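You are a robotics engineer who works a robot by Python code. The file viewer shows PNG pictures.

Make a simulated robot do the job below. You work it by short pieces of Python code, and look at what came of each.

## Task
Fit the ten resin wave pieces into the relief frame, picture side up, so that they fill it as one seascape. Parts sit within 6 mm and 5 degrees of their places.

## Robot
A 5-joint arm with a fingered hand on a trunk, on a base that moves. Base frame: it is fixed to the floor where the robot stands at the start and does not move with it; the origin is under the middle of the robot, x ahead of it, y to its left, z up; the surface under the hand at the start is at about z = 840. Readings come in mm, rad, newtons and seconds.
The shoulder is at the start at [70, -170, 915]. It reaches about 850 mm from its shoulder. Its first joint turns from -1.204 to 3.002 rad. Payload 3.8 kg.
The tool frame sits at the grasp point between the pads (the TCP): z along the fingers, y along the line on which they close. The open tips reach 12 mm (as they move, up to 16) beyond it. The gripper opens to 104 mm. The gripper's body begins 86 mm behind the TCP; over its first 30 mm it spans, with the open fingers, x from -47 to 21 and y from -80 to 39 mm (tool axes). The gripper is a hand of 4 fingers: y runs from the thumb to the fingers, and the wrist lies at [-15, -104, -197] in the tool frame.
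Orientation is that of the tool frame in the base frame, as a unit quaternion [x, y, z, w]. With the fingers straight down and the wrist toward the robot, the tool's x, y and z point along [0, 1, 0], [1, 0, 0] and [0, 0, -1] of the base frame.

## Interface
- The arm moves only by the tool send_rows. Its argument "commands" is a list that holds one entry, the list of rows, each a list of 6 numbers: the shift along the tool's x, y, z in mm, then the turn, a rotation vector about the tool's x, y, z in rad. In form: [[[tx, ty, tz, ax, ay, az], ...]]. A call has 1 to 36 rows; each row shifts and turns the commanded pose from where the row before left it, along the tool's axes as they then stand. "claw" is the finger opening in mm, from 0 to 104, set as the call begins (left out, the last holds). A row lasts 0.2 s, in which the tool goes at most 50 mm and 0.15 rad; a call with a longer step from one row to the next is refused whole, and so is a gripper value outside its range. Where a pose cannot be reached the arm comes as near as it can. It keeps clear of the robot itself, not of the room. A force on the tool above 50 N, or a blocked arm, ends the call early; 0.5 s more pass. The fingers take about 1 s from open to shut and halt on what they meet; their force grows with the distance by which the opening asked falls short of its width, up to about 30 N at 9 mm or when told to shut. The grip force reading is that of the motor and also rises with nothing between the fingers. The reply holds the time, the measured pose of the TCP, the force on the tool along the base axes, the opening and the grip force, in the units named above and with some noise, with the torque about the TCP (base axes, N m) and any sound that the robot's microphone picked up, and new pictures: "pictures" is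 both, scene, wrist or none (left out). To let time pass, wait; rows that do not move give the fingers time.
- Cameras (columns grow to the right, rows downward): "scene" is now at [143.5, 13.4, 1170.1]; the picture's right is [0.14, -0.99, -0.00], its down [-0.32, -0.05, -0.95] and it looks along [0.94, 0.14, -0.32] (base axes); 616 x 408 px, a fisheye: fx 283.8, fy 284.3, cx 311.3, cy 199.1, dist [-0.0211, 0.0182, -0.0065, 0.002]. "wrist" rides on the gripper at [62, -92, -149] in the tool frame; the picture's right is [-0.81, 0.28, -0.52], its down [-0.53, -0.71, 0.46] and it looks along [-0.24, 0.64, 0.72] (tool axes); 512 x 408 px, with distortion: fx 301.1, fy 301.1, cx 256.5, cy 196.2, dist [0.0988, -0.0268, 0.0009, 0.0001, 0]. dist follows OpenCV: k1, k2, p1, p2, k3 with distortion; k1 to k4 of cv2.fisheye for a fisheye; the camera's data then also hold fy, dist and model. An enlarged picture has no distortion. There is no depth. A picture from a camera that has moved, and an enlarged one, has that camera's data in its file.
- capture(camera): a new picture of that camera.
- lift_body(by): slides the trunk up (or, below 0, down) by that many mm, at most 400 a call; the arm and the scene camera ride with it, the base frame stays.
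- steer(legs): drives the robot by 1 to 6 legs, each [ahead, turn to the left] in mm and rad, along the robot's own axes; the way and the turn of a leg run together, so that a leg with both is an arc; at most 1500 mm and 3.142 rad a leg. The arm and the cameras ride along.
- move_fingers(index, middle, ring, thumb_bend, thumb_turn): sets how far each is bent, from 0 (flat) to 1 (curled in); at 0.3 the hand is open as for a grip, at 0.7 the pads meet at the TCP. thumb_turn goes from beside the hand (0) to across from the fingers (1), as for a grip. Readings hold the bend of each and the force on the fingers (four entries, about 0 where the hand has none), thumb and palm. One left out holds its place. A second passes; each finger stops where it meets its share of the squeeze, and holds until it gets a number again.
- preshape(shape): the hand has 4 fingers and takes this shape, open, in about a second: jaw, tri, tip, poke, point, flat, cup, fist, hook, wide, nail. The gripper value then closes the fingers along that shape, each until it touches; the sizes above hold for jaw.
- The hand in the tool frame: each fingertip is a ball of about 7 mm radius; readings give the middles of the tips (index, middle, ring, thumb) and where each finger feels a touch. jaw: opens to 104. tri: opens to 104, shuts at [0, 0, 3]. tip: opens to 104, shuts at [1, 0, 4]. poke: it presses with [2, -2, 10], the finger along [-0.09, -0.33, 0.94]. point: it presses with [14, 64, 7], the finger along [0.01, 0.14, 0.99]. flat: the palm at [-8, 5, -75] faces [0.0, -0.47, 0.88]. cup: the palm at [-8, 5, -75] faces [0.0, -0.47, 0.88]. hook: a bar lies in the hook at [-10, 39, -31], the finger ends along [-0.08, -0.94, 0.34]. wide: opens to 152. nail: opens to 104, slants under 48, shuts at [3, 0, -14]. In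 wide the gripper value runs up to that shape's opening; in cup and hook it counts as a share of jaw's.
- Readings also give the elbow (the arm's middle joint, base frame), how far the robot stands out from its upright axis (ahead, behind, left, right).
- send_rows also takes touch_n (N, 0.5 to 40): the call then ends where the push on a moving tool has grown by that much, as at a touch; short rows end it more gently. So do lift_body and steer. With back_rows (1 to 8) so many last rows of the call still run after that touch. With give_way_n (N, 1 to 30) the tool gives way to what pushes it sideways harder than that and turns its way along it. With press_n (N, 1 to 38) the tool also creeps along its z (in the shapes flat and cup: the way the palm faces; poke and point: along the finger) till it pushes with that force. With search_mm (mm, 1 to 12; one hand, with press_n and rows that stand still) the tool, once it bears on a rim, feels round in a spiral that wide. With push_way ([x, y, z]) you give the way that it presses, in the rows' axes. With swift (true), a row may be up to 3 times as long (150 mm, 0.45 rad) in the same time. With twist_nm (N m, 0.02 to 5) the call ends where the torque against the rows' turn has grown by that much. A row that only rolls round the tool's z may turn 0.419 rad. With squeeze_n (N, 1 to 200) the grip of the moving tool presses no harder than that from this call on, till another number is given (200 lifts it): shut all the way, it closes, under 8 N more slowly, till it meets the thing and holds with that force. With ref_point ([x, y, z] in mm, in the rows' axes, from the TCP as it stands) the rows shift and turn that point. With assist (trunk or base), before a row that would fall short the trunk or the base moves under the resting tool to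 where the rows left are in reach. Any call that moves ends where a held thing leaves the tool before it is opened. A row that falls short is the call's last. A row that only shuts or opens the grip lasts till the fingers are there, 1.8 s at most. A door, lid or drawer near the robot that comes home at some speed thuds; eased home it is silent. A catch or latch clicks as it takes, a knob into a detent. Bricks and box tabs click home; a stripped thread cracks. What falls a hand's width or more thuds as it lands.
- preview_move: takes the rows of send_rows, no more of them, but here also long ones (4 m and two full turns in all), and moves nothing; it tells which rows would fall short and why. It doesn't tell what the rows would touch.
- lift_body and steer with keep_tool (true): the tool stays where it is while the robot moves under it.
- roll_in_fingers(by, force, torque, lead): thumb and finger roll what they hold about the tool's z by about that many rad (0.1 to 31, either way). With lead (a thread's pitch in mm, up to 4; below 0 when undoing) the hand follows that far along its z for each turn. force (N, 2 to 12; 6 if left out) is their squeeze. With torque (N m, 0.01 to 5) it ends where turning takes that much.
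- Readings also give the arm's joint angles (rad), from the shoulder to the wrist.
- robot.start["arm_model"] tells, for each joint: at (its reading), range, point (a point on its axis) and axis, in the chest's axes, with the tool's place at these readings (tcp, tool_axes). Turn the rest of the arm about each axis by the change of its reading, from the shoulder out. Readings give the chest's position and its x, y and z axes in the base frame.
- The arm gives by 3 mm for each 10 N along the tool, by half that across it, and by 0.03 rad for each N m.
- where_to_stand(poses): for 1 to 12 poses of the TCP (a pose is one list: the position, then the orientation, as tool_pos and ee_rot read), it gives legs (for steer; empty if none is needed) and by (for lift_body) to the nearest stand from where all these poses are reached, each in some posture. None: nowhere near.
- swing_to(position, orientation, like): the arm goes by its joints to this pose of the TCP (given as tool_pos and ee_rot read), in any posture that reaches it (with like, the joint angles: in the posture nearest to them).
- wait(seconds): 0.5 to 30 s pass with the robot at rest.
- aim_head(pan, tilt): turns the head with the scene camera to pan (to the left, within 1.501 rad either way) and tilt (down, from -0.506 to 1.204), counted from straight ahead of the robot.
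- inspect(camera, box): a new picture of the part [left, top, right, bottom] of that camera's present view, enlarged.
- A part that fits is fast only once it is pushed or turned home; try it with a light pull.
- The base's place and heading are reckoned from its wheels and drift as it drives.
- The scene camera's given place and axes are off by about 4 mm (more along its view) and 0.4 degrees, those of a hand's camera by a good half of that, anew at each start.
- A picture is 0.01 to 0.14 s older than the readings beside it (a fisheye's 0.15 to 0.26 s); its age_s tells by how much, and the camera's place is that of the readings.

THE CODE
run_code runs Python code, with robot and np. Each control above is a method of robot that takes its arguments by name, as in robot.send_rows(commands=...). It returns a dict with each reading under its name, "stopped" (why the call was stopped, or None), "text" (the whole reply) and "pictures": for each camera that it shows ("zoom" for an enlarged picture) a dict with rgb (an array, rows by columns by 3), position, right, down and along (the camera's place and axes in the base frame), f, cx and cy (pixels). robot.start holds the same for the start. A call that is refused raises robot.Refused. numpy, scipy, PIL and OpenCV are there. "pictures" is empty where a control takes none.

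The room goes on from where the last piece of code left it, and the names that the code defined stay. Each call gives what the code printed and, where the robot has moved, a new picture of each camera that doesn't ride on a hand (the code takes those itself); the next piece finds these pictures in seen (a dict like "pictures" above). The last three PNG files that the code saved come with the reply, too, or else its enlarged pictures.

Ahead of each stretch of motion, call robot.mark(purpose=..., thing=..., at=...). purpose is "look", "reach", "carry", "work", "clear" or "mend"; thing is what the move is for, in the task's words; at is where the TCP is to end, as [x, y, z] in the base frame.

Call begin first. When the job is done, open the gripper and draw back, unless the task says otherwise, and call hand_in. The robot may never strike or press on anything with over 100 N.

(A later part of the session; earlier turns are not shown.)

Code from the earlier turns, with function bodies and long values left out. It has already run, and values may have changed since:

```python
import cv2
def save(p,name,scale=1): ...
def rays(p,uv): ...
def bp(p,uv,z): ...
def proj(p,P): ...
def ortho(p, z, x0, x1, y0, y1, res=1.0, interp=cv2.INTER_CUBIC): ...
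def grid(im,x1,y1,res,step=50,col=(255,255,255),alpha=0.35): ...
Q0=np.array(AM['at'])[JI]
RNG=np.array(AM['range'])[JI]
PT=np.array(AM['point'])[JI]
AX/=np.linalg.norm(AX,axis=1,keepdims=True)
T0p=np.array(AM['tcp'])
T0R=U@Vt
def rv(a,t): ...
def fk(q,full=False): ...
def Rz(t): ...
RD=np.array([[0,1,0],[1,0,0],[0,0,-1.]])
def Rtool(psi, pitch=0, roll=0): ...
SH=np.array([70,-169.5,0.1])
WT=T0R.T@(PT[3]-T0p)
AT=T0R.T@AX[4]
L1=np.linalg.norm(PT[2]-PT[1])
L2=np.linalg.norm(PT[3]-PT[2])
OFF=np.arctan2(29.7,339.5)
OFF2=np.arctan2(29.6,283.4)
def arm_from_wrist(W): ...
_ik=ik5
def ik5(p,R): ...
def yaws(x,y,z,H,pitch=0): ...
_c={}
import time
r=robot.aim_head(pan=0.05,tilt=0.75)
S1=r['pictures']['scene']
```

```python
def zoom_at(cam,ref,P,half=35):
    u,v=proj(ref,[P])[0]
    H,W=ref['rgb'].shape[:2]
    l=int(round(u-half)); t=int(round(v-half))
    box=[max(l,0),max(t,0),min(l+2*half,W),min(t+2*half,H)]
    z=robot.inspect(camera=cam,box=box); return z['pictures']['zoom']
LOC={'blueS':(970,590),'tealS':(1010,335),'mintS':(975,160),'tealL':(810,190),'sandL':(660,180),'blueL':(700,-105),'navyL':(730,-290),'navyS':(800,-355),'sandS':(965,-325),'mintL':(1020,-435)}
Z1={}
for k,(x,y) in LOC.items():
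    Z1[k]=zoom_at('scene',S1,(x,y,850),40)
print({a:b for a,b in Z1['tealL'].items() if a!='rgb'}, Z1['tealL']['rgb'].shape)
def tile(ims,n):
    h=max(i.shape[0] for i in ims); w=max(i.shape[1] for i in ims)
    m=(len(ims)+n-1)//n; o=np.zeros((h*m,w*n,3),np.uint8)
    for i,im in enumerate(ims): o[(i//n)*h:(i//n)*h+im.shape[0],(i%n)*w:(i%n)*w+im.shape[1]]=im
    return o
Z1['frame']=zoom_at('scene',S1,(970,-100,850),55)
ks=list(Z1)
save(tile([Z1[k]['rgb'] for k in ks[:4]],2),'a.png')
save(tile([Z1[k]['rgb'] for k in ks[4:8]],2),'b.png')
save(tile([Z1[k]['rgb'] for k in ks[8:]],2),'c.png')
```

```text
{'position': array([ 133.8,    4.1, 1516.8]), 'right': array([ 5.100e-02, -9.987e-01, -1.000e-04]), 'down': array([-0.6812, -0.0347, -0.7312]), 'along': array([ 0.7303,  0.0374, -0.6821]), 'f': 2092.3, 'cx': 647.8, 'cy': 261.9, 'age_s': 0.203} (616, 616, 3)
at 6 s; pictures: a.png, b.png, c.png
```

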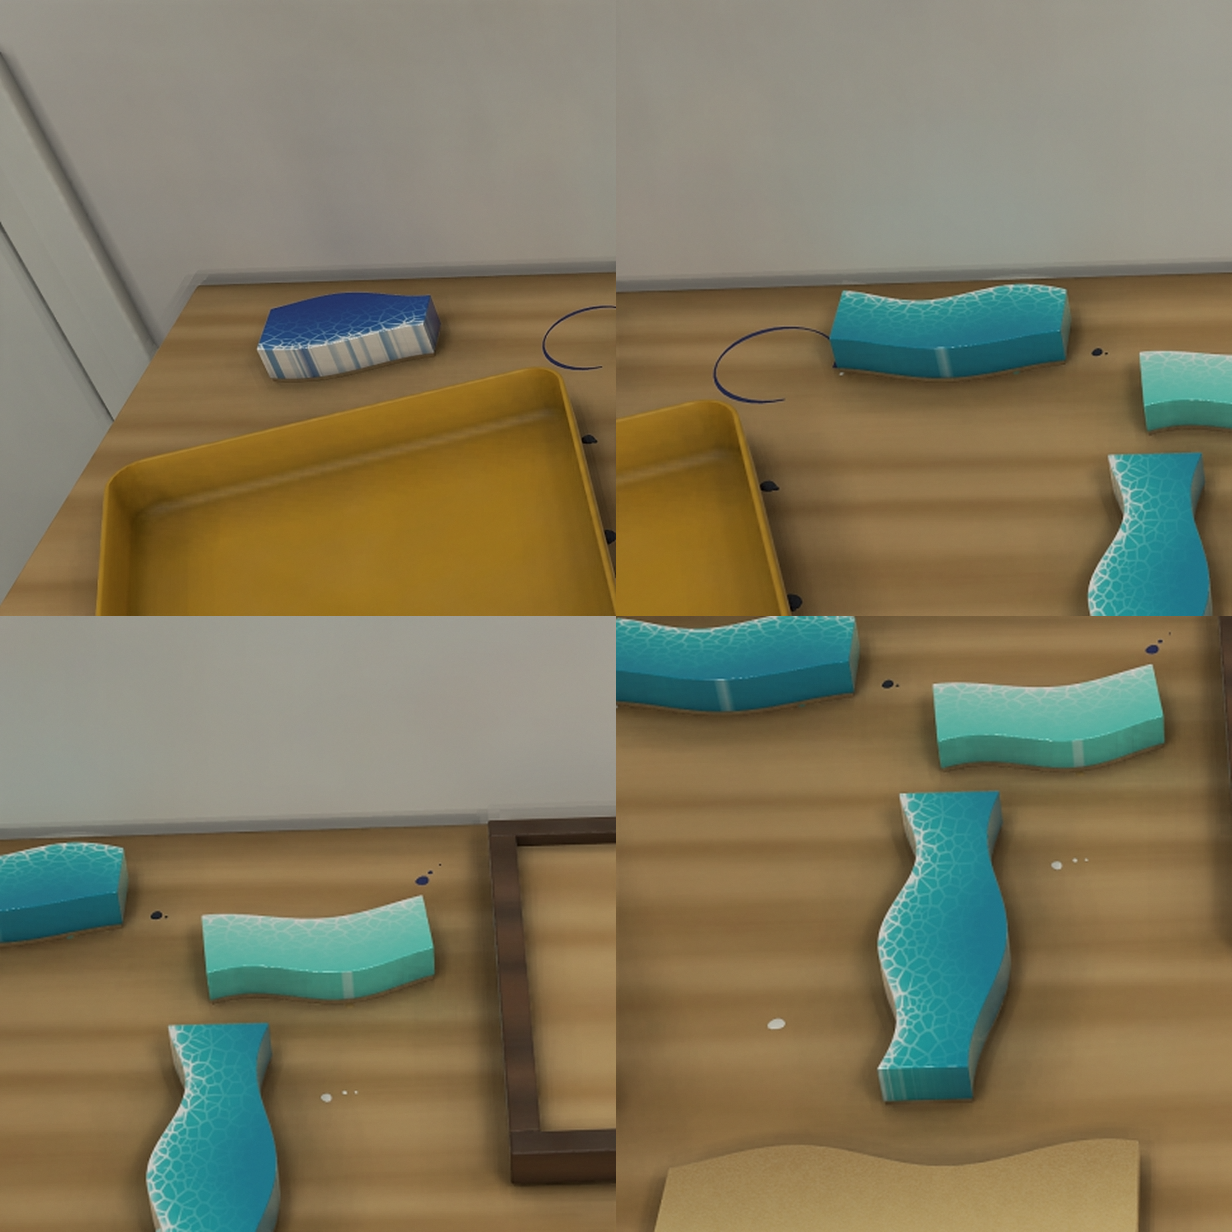

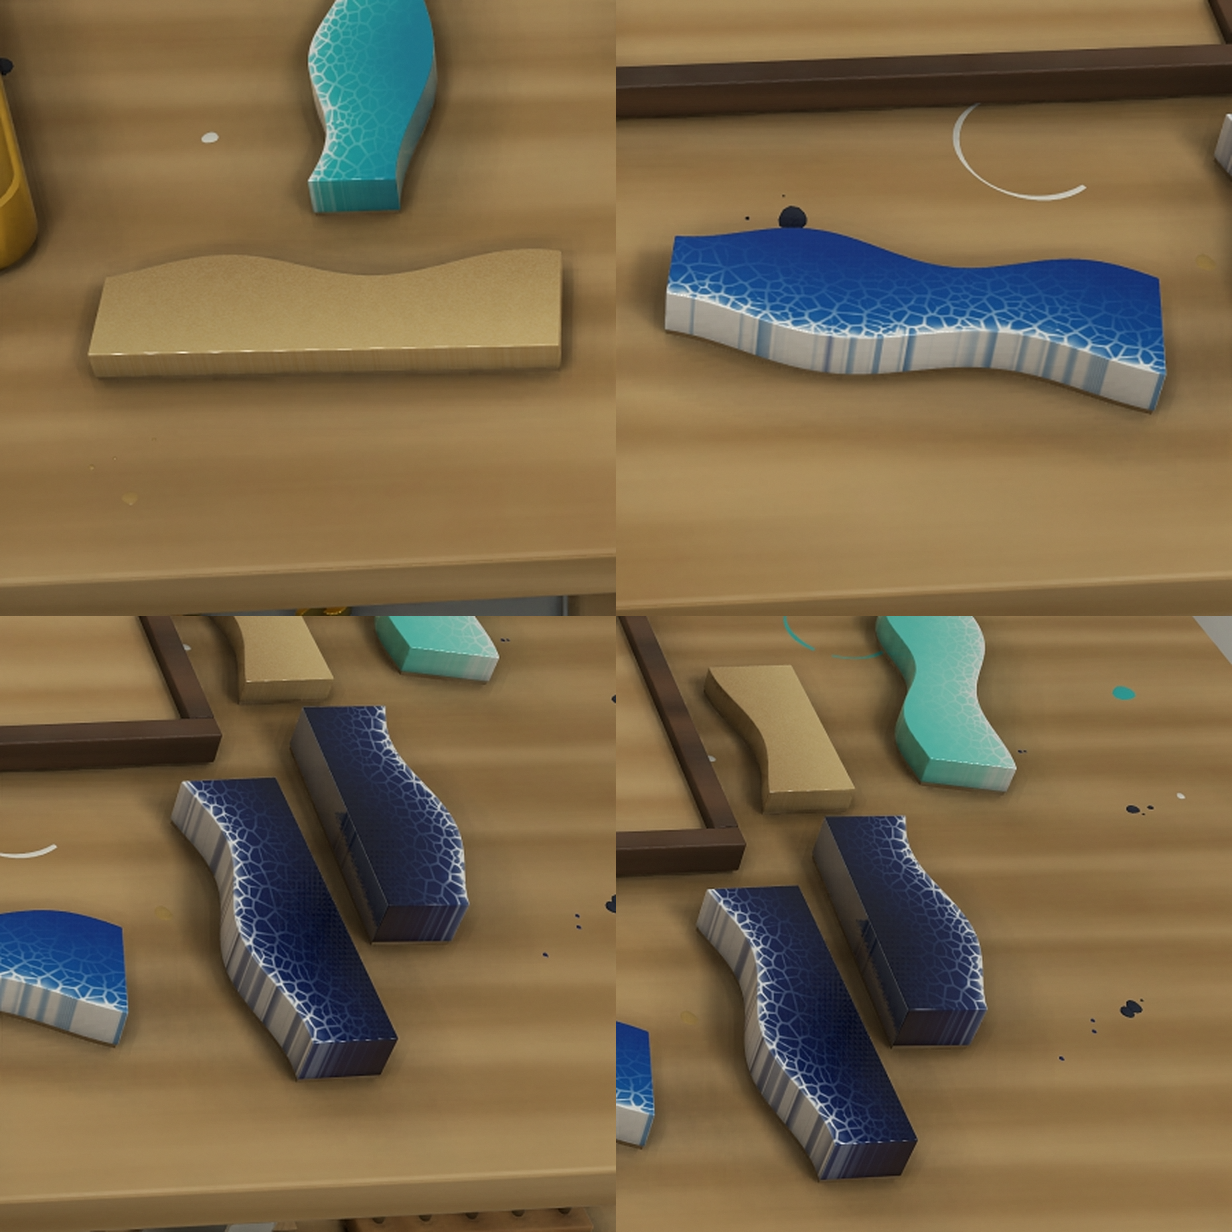

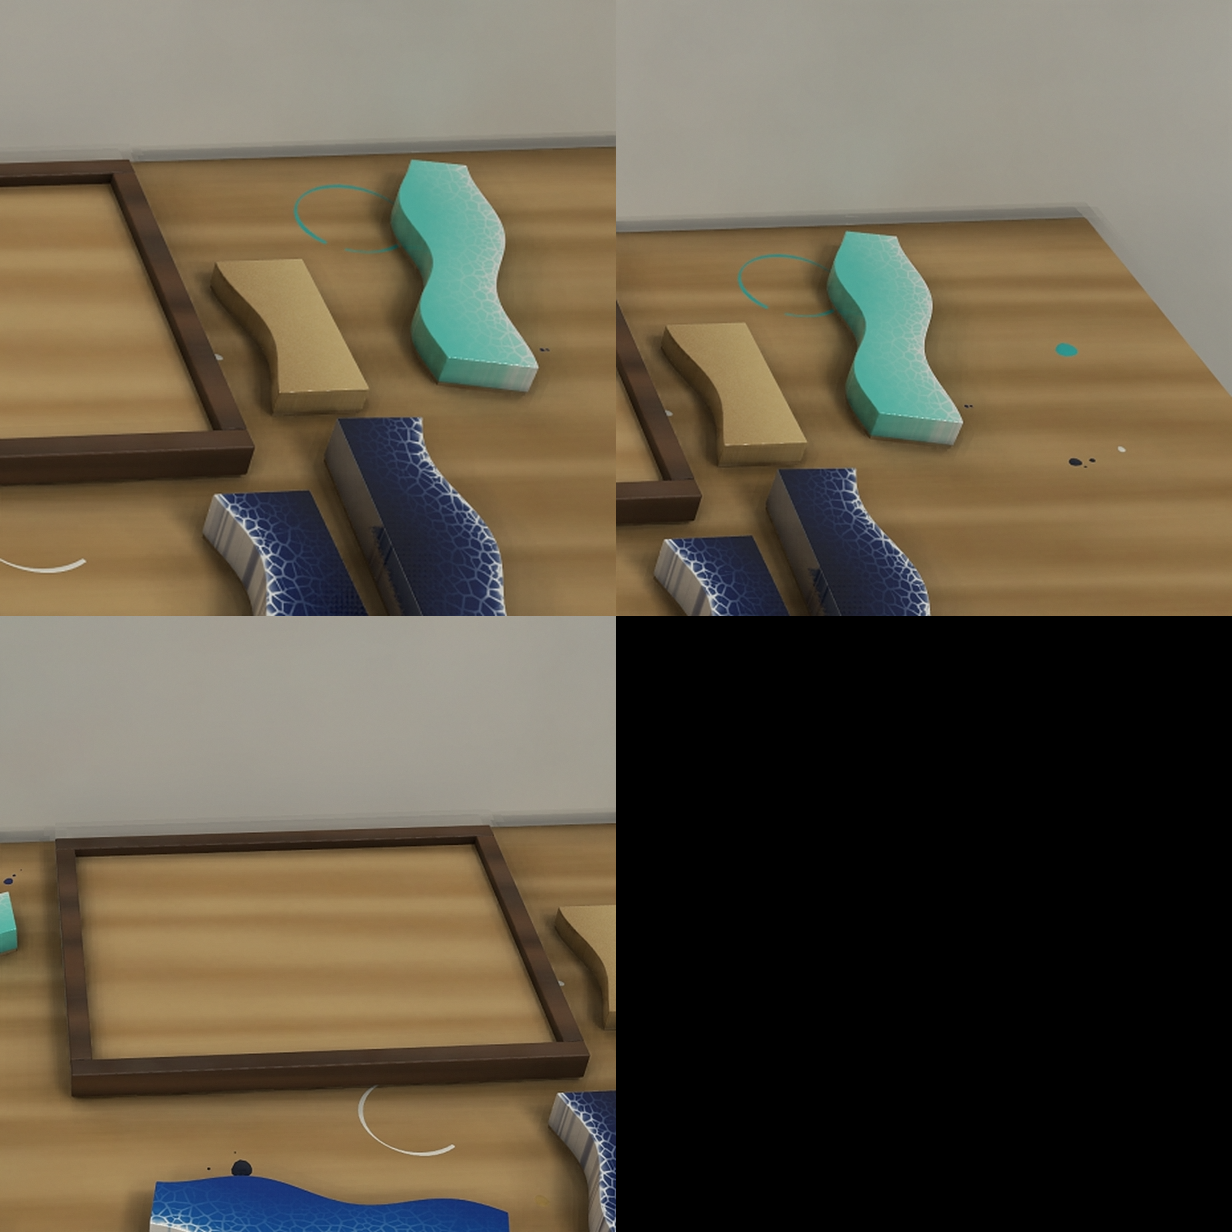

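```python
def height(p,top,bot,z0=840):
    B=bp(p,[bot],z0)[0]; D=rays(p,[top])[0]; c=p['position']
    t=np.linalg.norm(B[:2]-c[:2])/np.linalg.norm(D[:2]); T=c+D*t
    return round(T[2]-z0,1),B.round(1)
print('sand',height(Z1['sandL'],(89,354),(95,377)),height(Z1['sandL'],(561,343),(559,367)))
print('blue',height(Z1['blueL'],(549,373),(538,411)),height(Z1['blueL'],(51,290),(50,330)))
print('navy',height(Z1['navyL'],(397,422),(389,458)),height(Z1['navyL'],(309,426),(298,462)))
print('teal',height(Z1['tealL'],(263,452),(269,485)),height(Z1['tealL'],(357,450),(356,483)))
print('mint',height(Z1['mintS'],(207,354),(210,384)),height(Z1['sandS'],(448,357),(441,383)))
print('frame',height(Z1['frame'],(71,460),(73,480)),height(Z1['frame'],(589,439),(585,459)))
HT={'sand':15,'mint':18,'teal':21,'blue':24,'navy':27}
def crop(p,c,z,half=125,res=0.5):
    return ortho(p,z,c[0]-half,c[0]+half,c[1]-half,c[1]+half,res)
ims=[grid(crop(Z1[k],LOC[k],840+HT[k[:4]]),LOC[k][0]+125,LOC[k][1]+125,0.5,alpha=0.15) for k in LOC]
save(tile(ims[:6],3),'a.png'); save(tile(ims[6:],2),'b.png')
save(grid(crop(Z1['frame'],(970,-100),856,200),1170,100,0.5,alpha=0.15),'c.png')
```

```text
sand (np.float64(15.0), array([619.2, 268.5, 840. ])) (np.float64(15.8), array([633.8,  80.3, 840. ]))
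blue (np.float64(24.6), array([ 654.4, -201.7,  840. ])) (np.float64(25.8), array([686.3,  -3.1, 840. ]))
navy (np.float64(23.8), array([ 644.3, -321.4,  840. ])) (np.float64(25.3), array([ 640., -280.,  840.]))
teal (np.float64(21.0), array([711.2, 195.1, 840. ])) (np.float64(20.4), array([714.2, 158.3, 840. ]))
mint (np.float64(19.2), array([931.1, 207.4, 840. ])) (np.float64(18.1), array([ 921.5, -401.1,  840. ]))
frame (np.float64(17.9), array([809.5,  48.5, 840. ])) (np.float64(17.4), array([ 845.6, -282.6,  840. ]))
at 6 s; pictures: a.png, b.png, c.png
```

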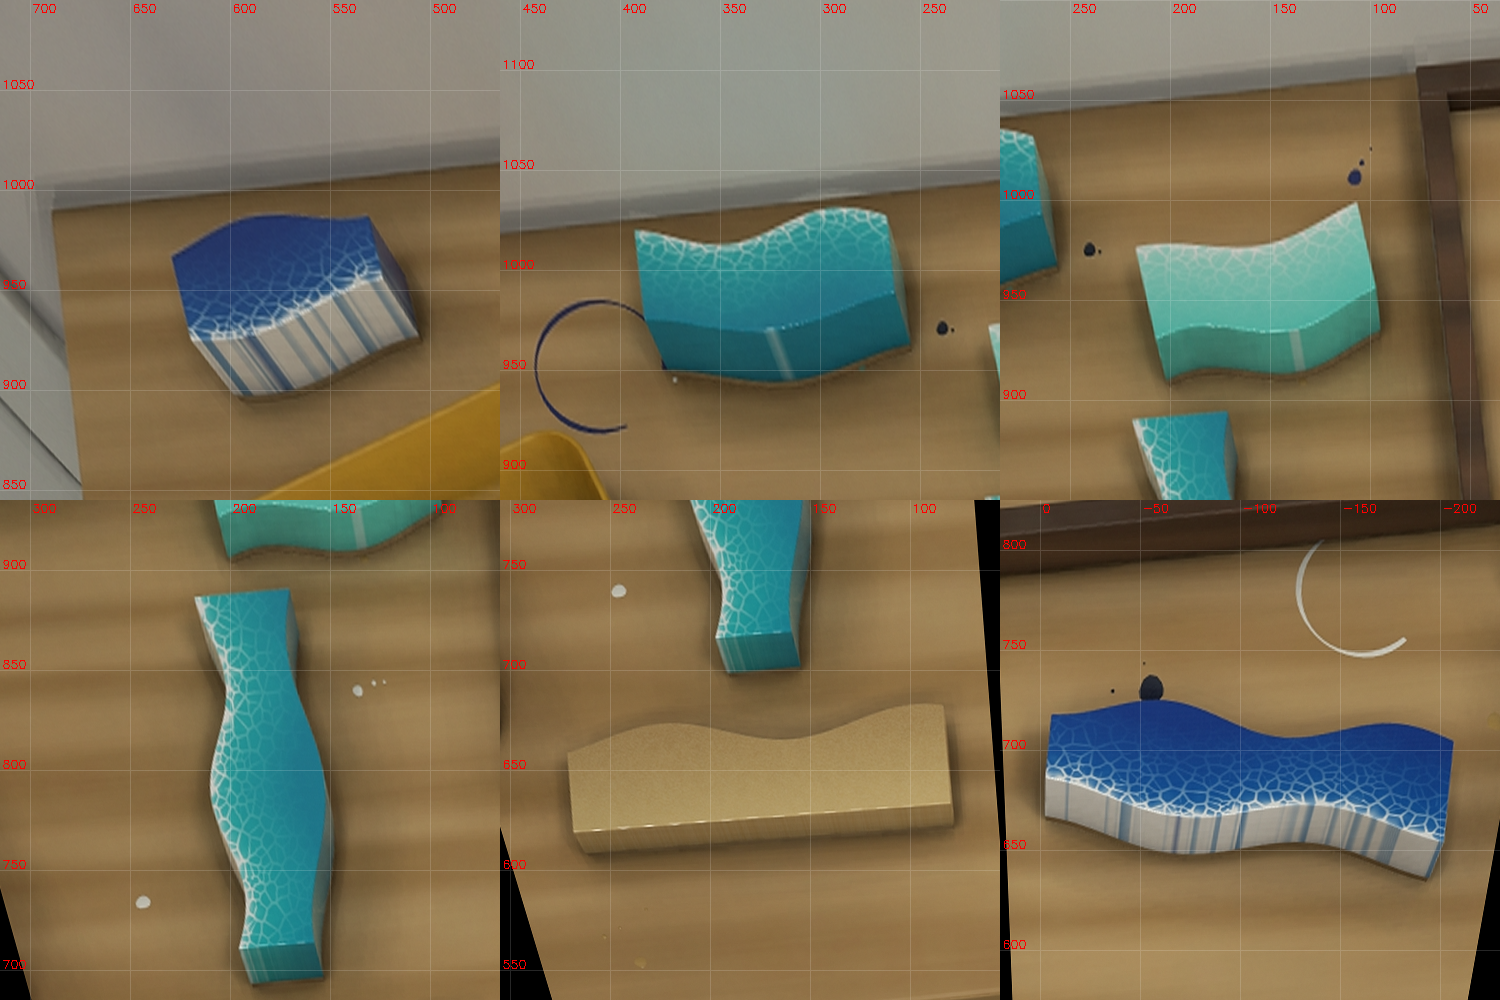

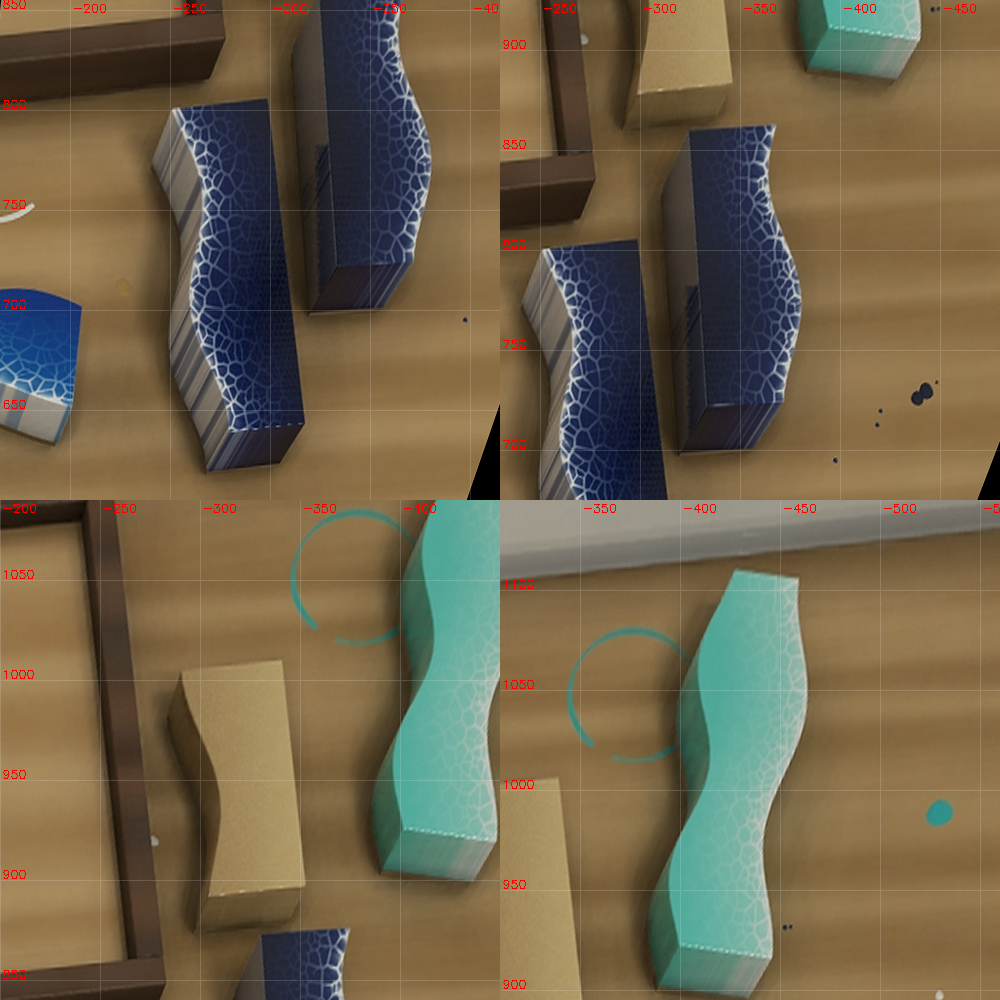

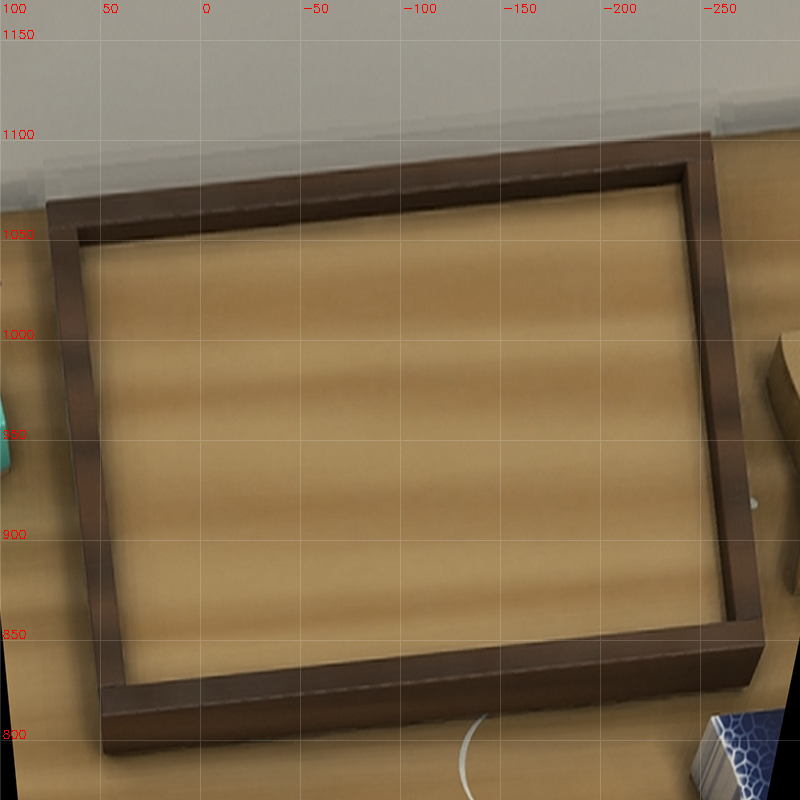

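```python
robot.mark(purpose='look',thing='floor and base beside the table',at=[595,-67,1553])
r=robot.aim_head(pan=0.2,tilt=1.2)
S2=r['pictures']['scene']; print({a:b for a,b in S2.items() if a!='rgb'})
save(S2,'s1.png',2)
save(grid(ortho(S2,0,-500,1400,-1400,1600,2.5),1400,1600,2.5,step=200),'o0.png')
z=robot.inspect(camera='scene',box=[200,220,420,408]); save(z['pictures']['zoom'],'z.png'); ZB=z['pictures']['zoom']
```

```text
{'position': array([ 105.2,   11.1, 1484.8]), 'right': array([ 2.001e-01, -9.798e-01, -1.000e-04]), 'down': array([-0.9136, -0.1866, -0.3612]), 'along': array([ 0.3539,  0.0724, -0.9325]), 'f': 283.8, 'cx': 311.3, 'cy': 199.1, 'fy': 284.3, 'dist': array([-0.0211,  0.0182, -0.0065,  0.002 ]), 'model': 'fisheye', 'age_s': 0.201}
at 8 s; pictures: scene, s1.png, o0.png, z.png
```

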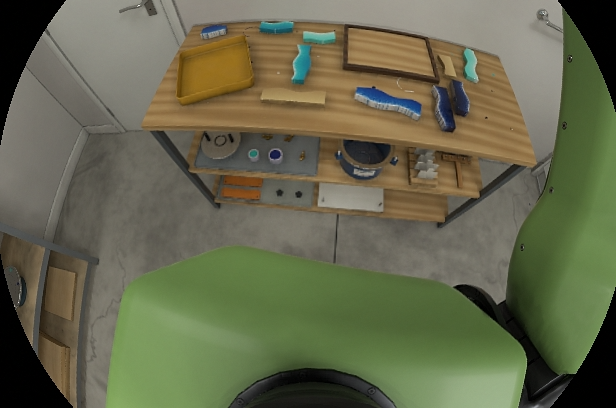

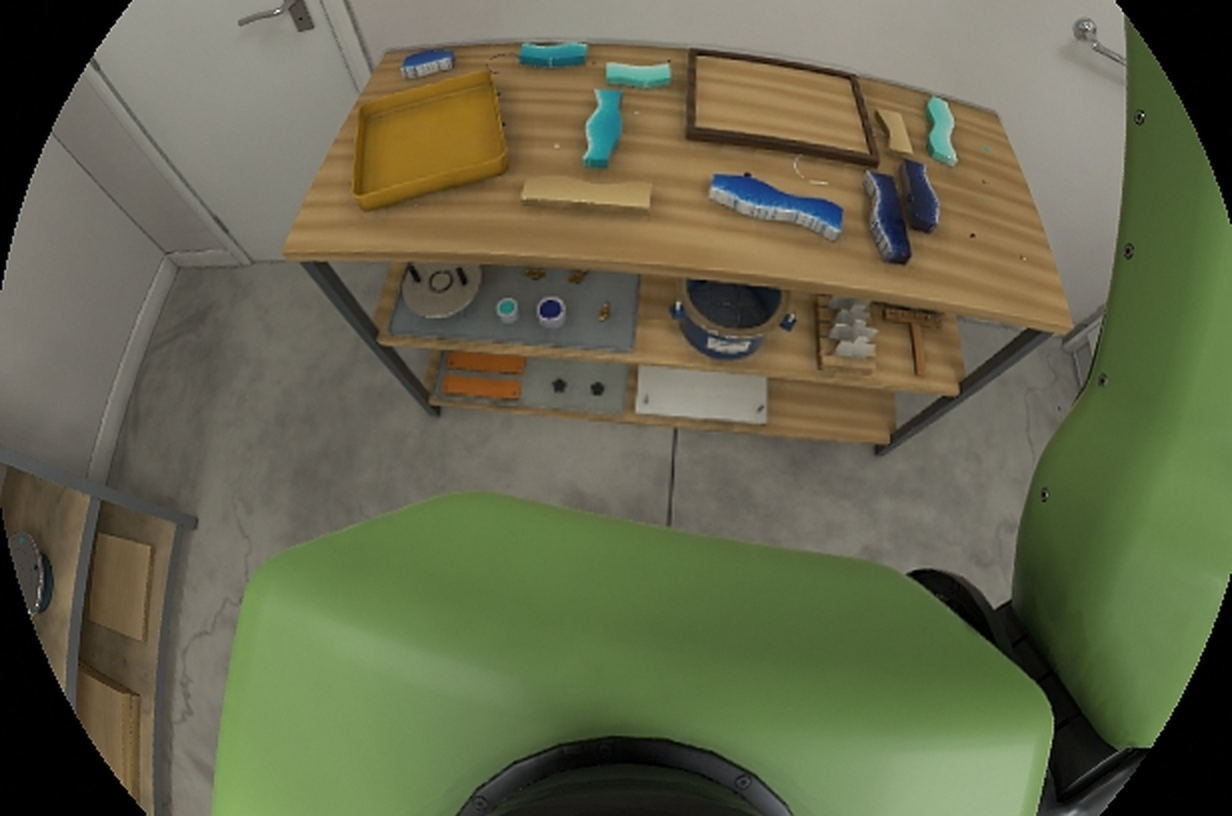

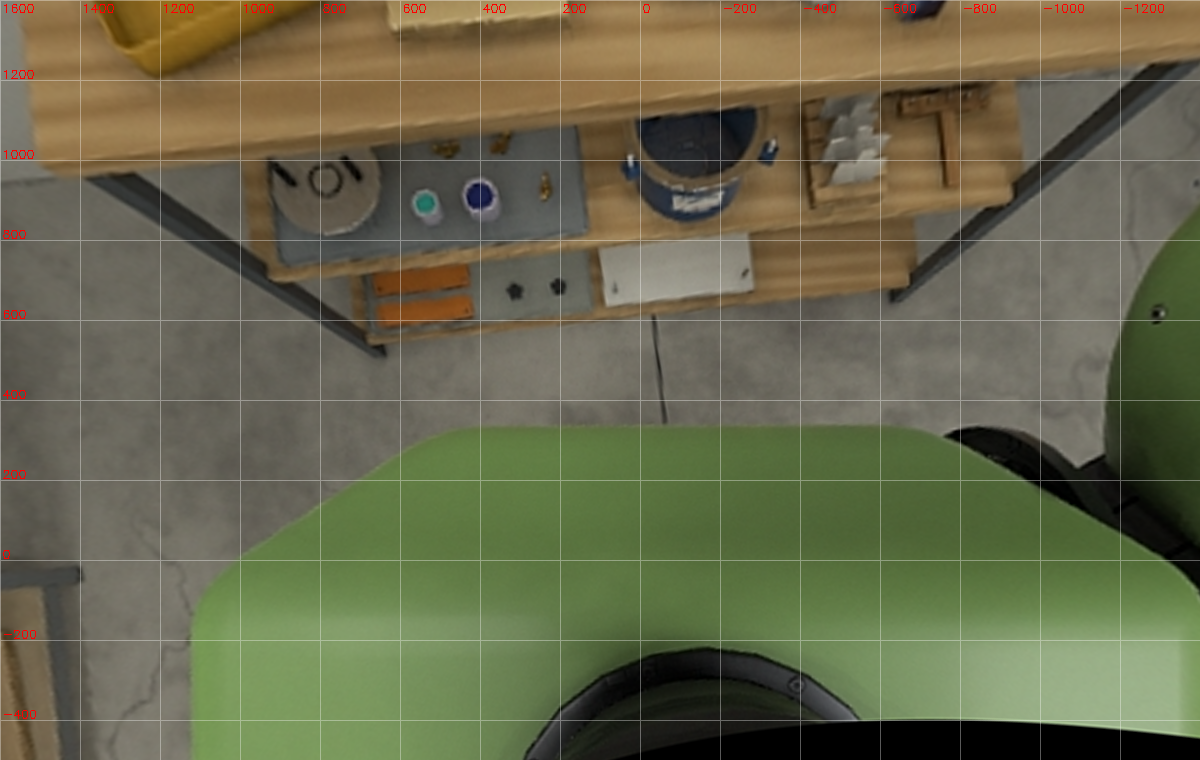

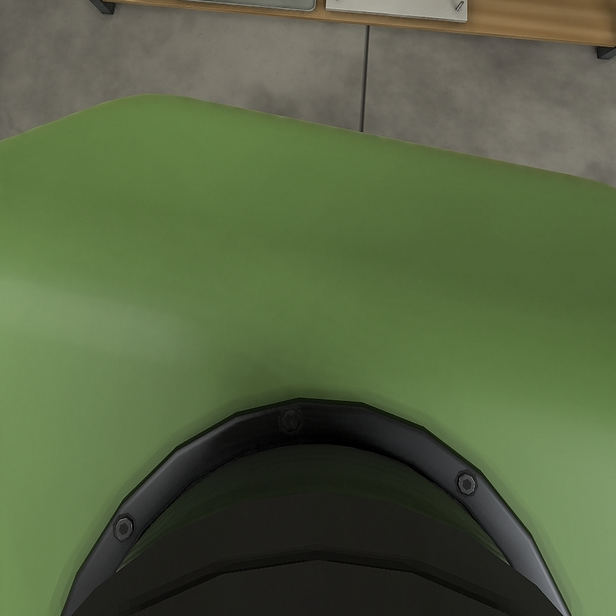

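```python
def px2w(k,pts,off):
    c=LOC[k]; pts=np.array(pts,float)-off
    return np.stack([c[0]+125-pts[:,1]*0.5,c[1]+125-pts[:,0]*0.5],1)
# corners in order: deep-left, deep-right, shore-right, shore-left (deep side up)
COR={
'sandL':px2w('sandL',[(567,753),(943,705),(951,803),(574,832)],(500,500)),
'blueL':px2w('blueL',[(1051,715),(1453,741),(1444,841),(1046,776)],(1000,500)),
'blueS':px2w('blueS',[(172,257),(369,216),(382,277),(190,334)],(0,0)),
'tealS':px2w('tealS',[(893,291),(643,319),(635,230),(886,214)],(500,0)),
'mintS':px2w('mintS',[(1374,287),(1155,336),(1136,247),(1357,202)],(1000,0)),
'tealL':px2w('tealL',[(290,589),(315,942),(240,947),(195,597)],(0,500)),
'navyL':px2w('navyL',[(267,99),(304,424),(231,432),(174,108)],(0,0)),
'navyS':px2w('navyS',[(707,405),(689,130),(775,125),(783,402)],(500,0)),
'sandS':px2w('sandS',[(208,895),(181,674),(282,660),(304,887)],(0,500)),
'mintL':px2w('mintL',[(679,945),(735,570),(798,578),(772,958)],(500,500))}
POSE={}
for k,c in COR.items():
    up=(c[0]-c[3])+(c[1]-c[2]); yaw=np.arctan2(up[1],up[0]); m=c.mean(0)
    POSE[k]=np.array([m[0],m[1],yaw])
    loc=(c-m)@Rz(yaw)[:2,:2]
    print(k,m.round(1),round(np.degrees(yaw),1),'len',round((loc[0,1]+loc[3,1]-loc[1,1]-loc[2,1])/2,1),'wL',round(loc[0,0]-loc[3,0],1),'wR',round(loc[1,0]-loc[2,0],1))
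def rect(p,pose,z,hx=45,hy=115,res=0.25):
    a=hx-np.arange(int(2*hx/res))*res; b=hy-np.arange(int(2*hy/res))*res
    A,B=np.meshgrid(a,b,indexing='ij'); c,s_=np.cos(pose[2]),np.sin(pose[2])
    X=pose[0]+c*A-s_*B; Y=pose[1]+s_*A+c*B
    uv=proj(p,np.stack([X,Y,np.full_like(X,z)],-1).reshape(-1,3)).reshape(*X.shape,2).astype(np.float32)
    return cv2.remap(p['rgb'],uv[...,0],uv[...,1],cv2.INTER_CUBIC)
order=['navyL','navyS','blueL','blueS','tealL','tealS','mintL','mintS','sandL','sandS']
save(tile([rect(Z1[k],POSE[k],840+HT[k[:4]],40,110,1/3) for k in order],2),'a.png')
```

```text
sandL [648.4 175.6] 4.8 len 189.2 wL 39.7 wR 49.2
blueL [ 690.9 -104.2] -5.0 len 201.2 wL 30.6 wR 50.2
blueS [959.5 575.9] 12.7 len 100.3 wL 39.5 wR 31.2
tealS [1003.2  327.9] -174.8 len 125.7 wL 38.7 wR 44.7
mintS [966.  157.2] -168.3 len 112.5 wL 43.3 wR 45.5
tealL [800.6 185. ] -85.6 len 176.6 wL 47.7 wR 37.6
navyL [ 722.1 -287. ] -84.2 len 163.8 wL 46.7 wR 36.7
navyS [ 792.2 -349.2] 92.8 len 138.2 wL 38.0 wR 43.1
sandS [ 950.5 -321.9] 96.4 len 112.7 wL 48.1 wR 51.0
mintL [1013.6 -433. ] 82.3 len 189.8 wL 47.0 wR 31.8
at 8 s; pictures: a.png
```

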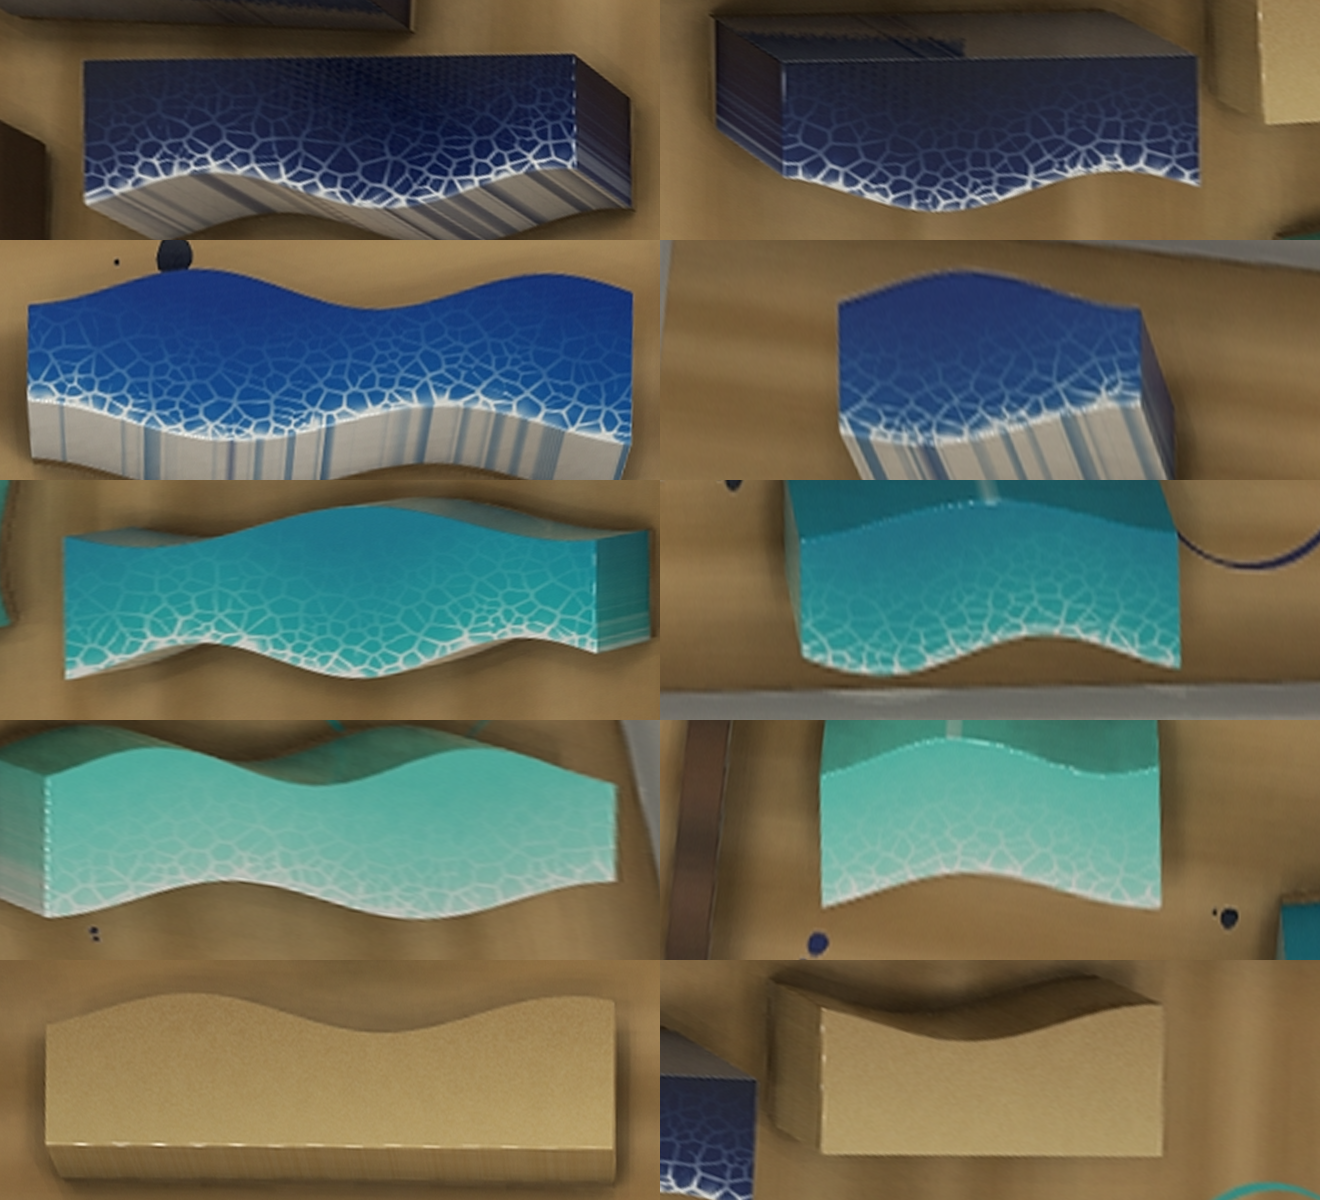

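```python
r=robot.aim_head(pan=0.0,tilt=0.86)
S3=r['pictures']['scene']; print({a:b for a,b in S3.items() if a!='rgb'})
save(S3,'s1.png',2)
z=robot.inspect(camera='scene',box=[220,320,400,408]); save(z['pictures']['zoom'],'z.png',1.5); ZB=z['pictures']['zoom']
save(grid(ortho(ZB,250,50,500,-450,450,1),500,450,1,step=50),'o0.png')
```

```text
{'position': array([ 1.2840e+02, -2.0000e-01,  1.5079e+03]), 'right': array([-4.e-04, -1.e+00, -1.e-04]), 'down': array([-7.588e-01,  4.000e-04, -6.513e-01]), 'along': array([ 6.513e-01, -2.000e-04, -7.588e-01]), 'f': 283.8, 'cx': 311.3, 'cy': 199.1, 'fy': 284.3, 'dist': array([-0.0211,  0.0182, -0.0065,  0.002 ]), 'model': 'fisheye', 'age_s': 0.197}
at 9 s; pictures: scene, s1.png, z.png, o0.png
```

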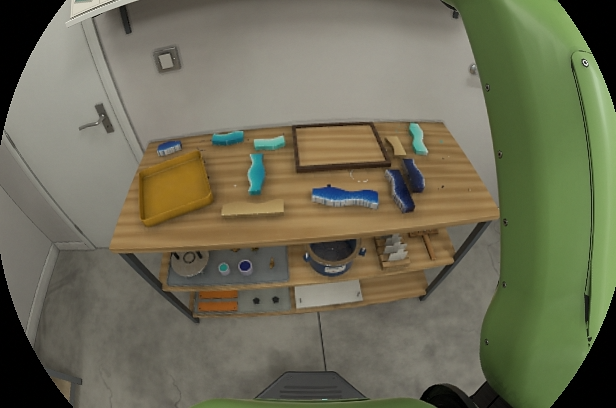

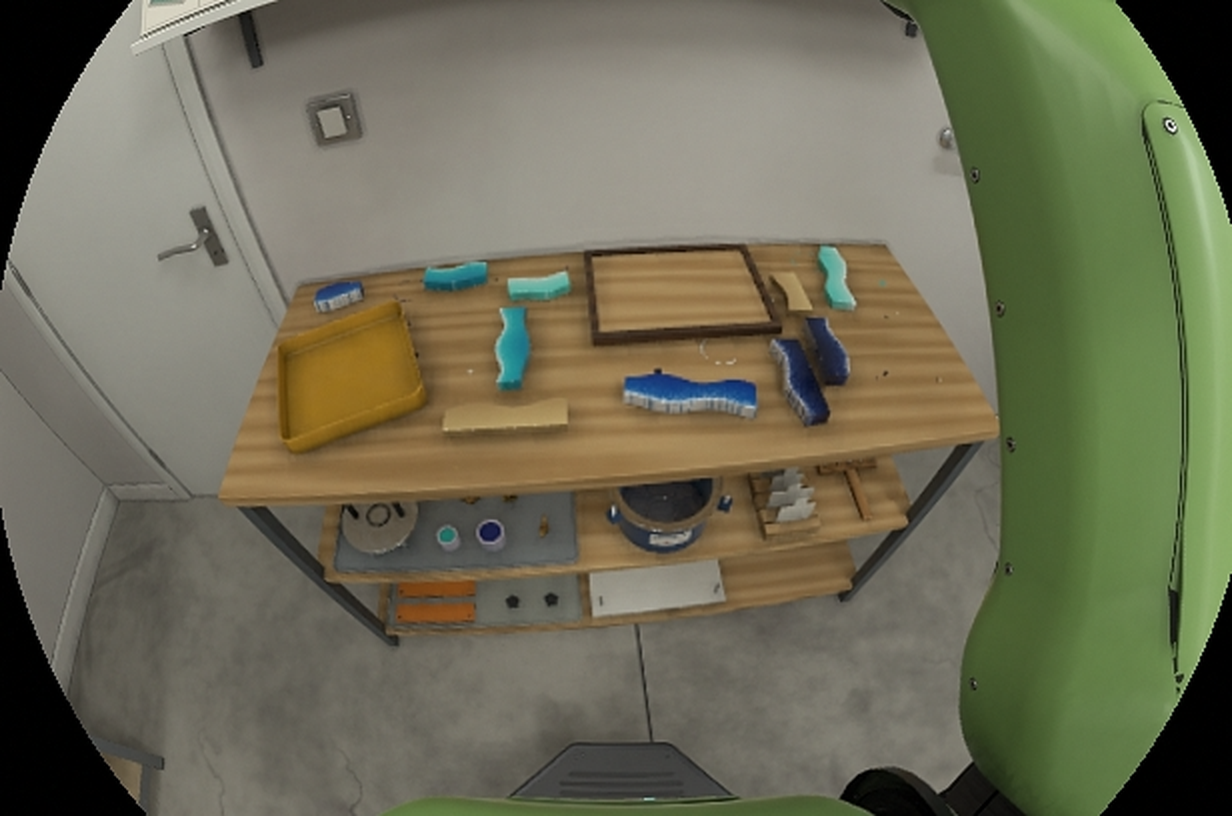

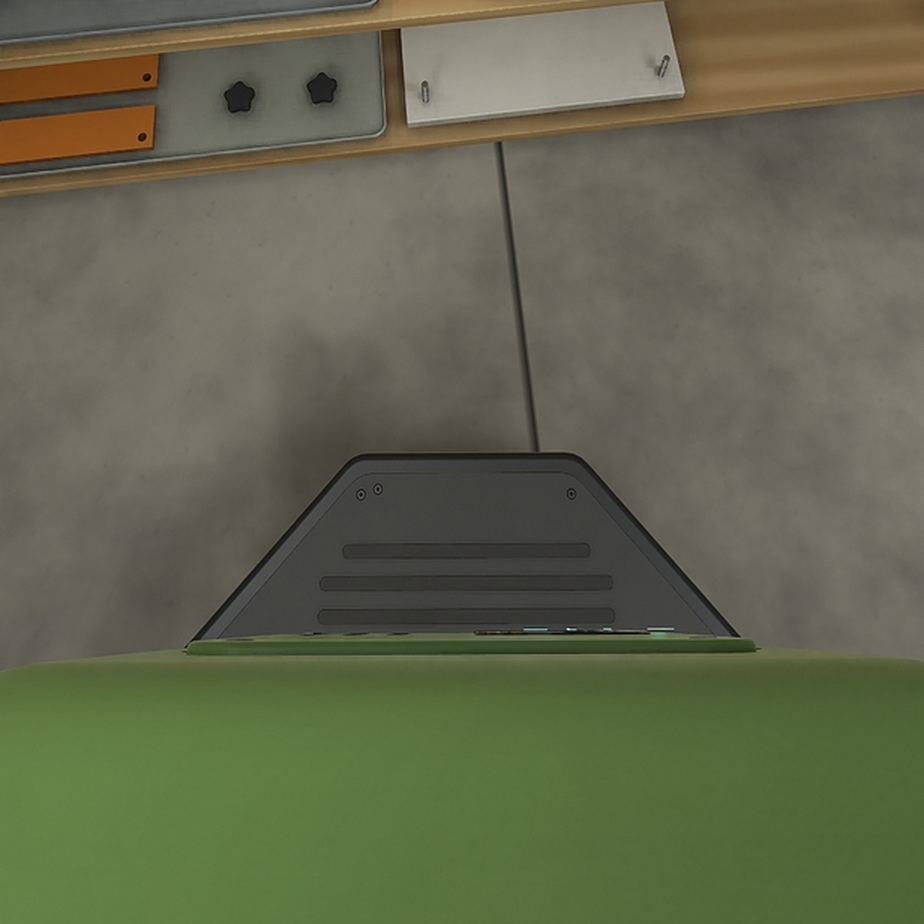

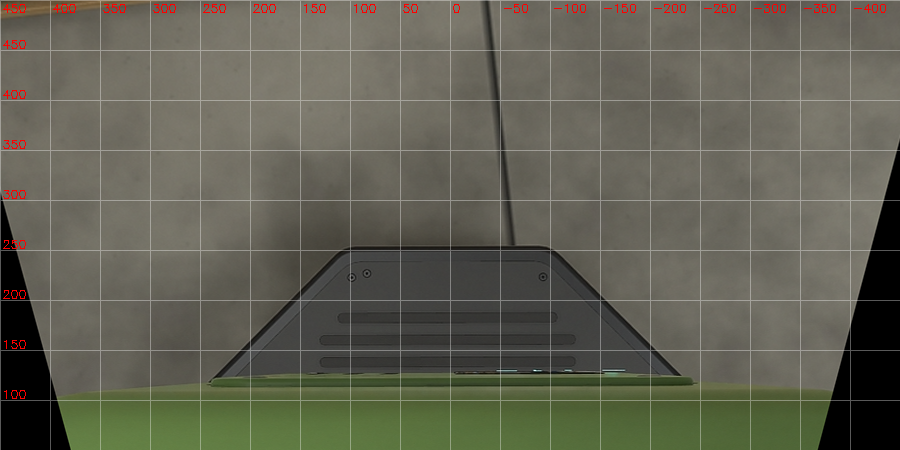

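```python
# sample the exact 5-dof solutions: wrist position + j6 + j7 -> here by scanning base-relative positions
def scan(R,z=862,Hs=np.arange(980,1489,20),xs=np.arange(-200,900,10.),ys=np.arange(-950,400,5.)):
    X,Y,H=np.meshgrid(xs,ys,Hs,indexing='ij')
    P=np.stack([X,Y,z-H],-1)
    q,e,ok=ik5(P,R)
    ok&=(q[...,2]>0.30)&(q[...,3]>-1.95)&(q[...,1]>-0.36)
    m=ok[:,:-1]&ok[:,1:]&(e[:,:-1]*e[:,1:]<=0)
    return X[:,:-1][m],Y[:,:-1][m],H[:,:-1][m],q[:,:-1][m]
t0=time.time()
TAB={}
for rho in (-30,-15,0,15,30,45):
    for ps in range(-180,180,10):
        TAB[rho,ps]=scan(Rtool(np.radians(ps),0,np.radians(rho)),Hs=np.arange(980,1489,50),xs=np.arange(-100,900,20.),ys=np.arange(-900,350,10.))
print(time.time()-t0)
print(Rtool(0,0,0.3)[:,2])
for rho in (-30,-15,0,15,30,45):
    out=[]
    for pw in (-180,-150,-120,-90,-70,-50,-30,0,30,50,70,90):
        best=(-1,)
        for ps in range(-180,180,10):
            X,Y,H,q=TAB[rho,ps]
            if len(X)==0: continue
            th=np.radians(pw-ps); U_=np.cos(th)*X-np.sin(th)*Y; i=U_.argmax()
            if U_[i]>best[0]: best=(round(U_[i]),(pw-ps+180)%360-180,int(H[i]))
        out.append((pw,best))
    print(rho,out)
```

```text
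4.527191638946533
[ 0.          0.29552021 -0.95533649]
-30 [(-180, (625, 100, 1230)), (-150, (410, 120, 1280)), (-120, (499, 20, 1380)), (-90, (647, 40, 1180)), (-70, (751, 60, 1130)), (-50, (809, 70, 1030)), (-30, (853, 70, 1030)), (0, (912, 70, 1030)), (30, (934, 60, 1030)), (50, (897, 80, 1230)), (70, (882, 80, 1230)), (90, (872, 80, 1180))]
-15 [(-180, (520, 120, 1280)), (-150, (429, 10, 1480)), (-120, (617, 30, 1280)), (-90, (744, 50, 1180)), (-70, (806, 70, 1030)), (-50, (846, 70, 1080)), (-30, (878, 70, 1080)), (0, (910, 60, 1030)), (30, (888, 60, 980)), (50, (840, 90, 1280)), (70, (842, 80, 1230)), (90, (800, 90, 1230))]
0 [(-180, (383, 10, 1480)), (-150, (576, 20, 1330)), (-120, (739, 50, 1180)), (-90, (820, 70, 1030)), (-70, (855, 70, 1030)), (-50, (885, 70, 1080)), (-30, (904, 70, 1030)), (0, (894, 60, 980)), (30, (855, 80, 1230)), (50, (811, 70, 1230)), (70, (797, 80, 1230)), (90, (757, 80, 1230))]
15 [(-180, (488, 10, 1330)), (-150, (681, 40, 1280)), (-120, (805, 60, 1130)), (-90, (871, 70, 1080)), (-70, (902, 70, 1030)), (-50, (921, 60, 1080)), (-30, (927, 70, 980)), (0, (854, 70, 980)), (30, (826, 80, 1230)), (50, (787, 80, 1230)), (70, (744, 80, 1230)), (90, (701, 80, 1230))]
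30 [(-180, (552, 30, 1380)), (-150, (736, 50, 1180)), (-120, (849, 70, 1030)), (-90, (918, 70, 1030)), (-70, (946, 70, 1030)), (-50, (957, 60, 980)), (-30, (932, 60, 980)), (0, (865, 80, 1230)), (30, (817, 80, 1180)), (50, (761, 80, 1180)), (70, (711, 80, 1180)), (90, (668, 80, 1180))]
45 [(-180, (546, 40, 1380)), (-150, (773, 60, 1130)), (-120, (884, 70, 1030)), (-90, (941, 70, 1030)), (-70, (979, 60, 980)), (-50, (987, 60, 980)), (-30, (930, 60, 1030)), (0, (884, 70, 1130)), (30, (795, 80, 1130)), (50, (732, 80, 1130)), (70, (662, 80, 1180)), (90, (612, 80, 1180))]
at 9 s; pictures: none, as the robot has not moved
```

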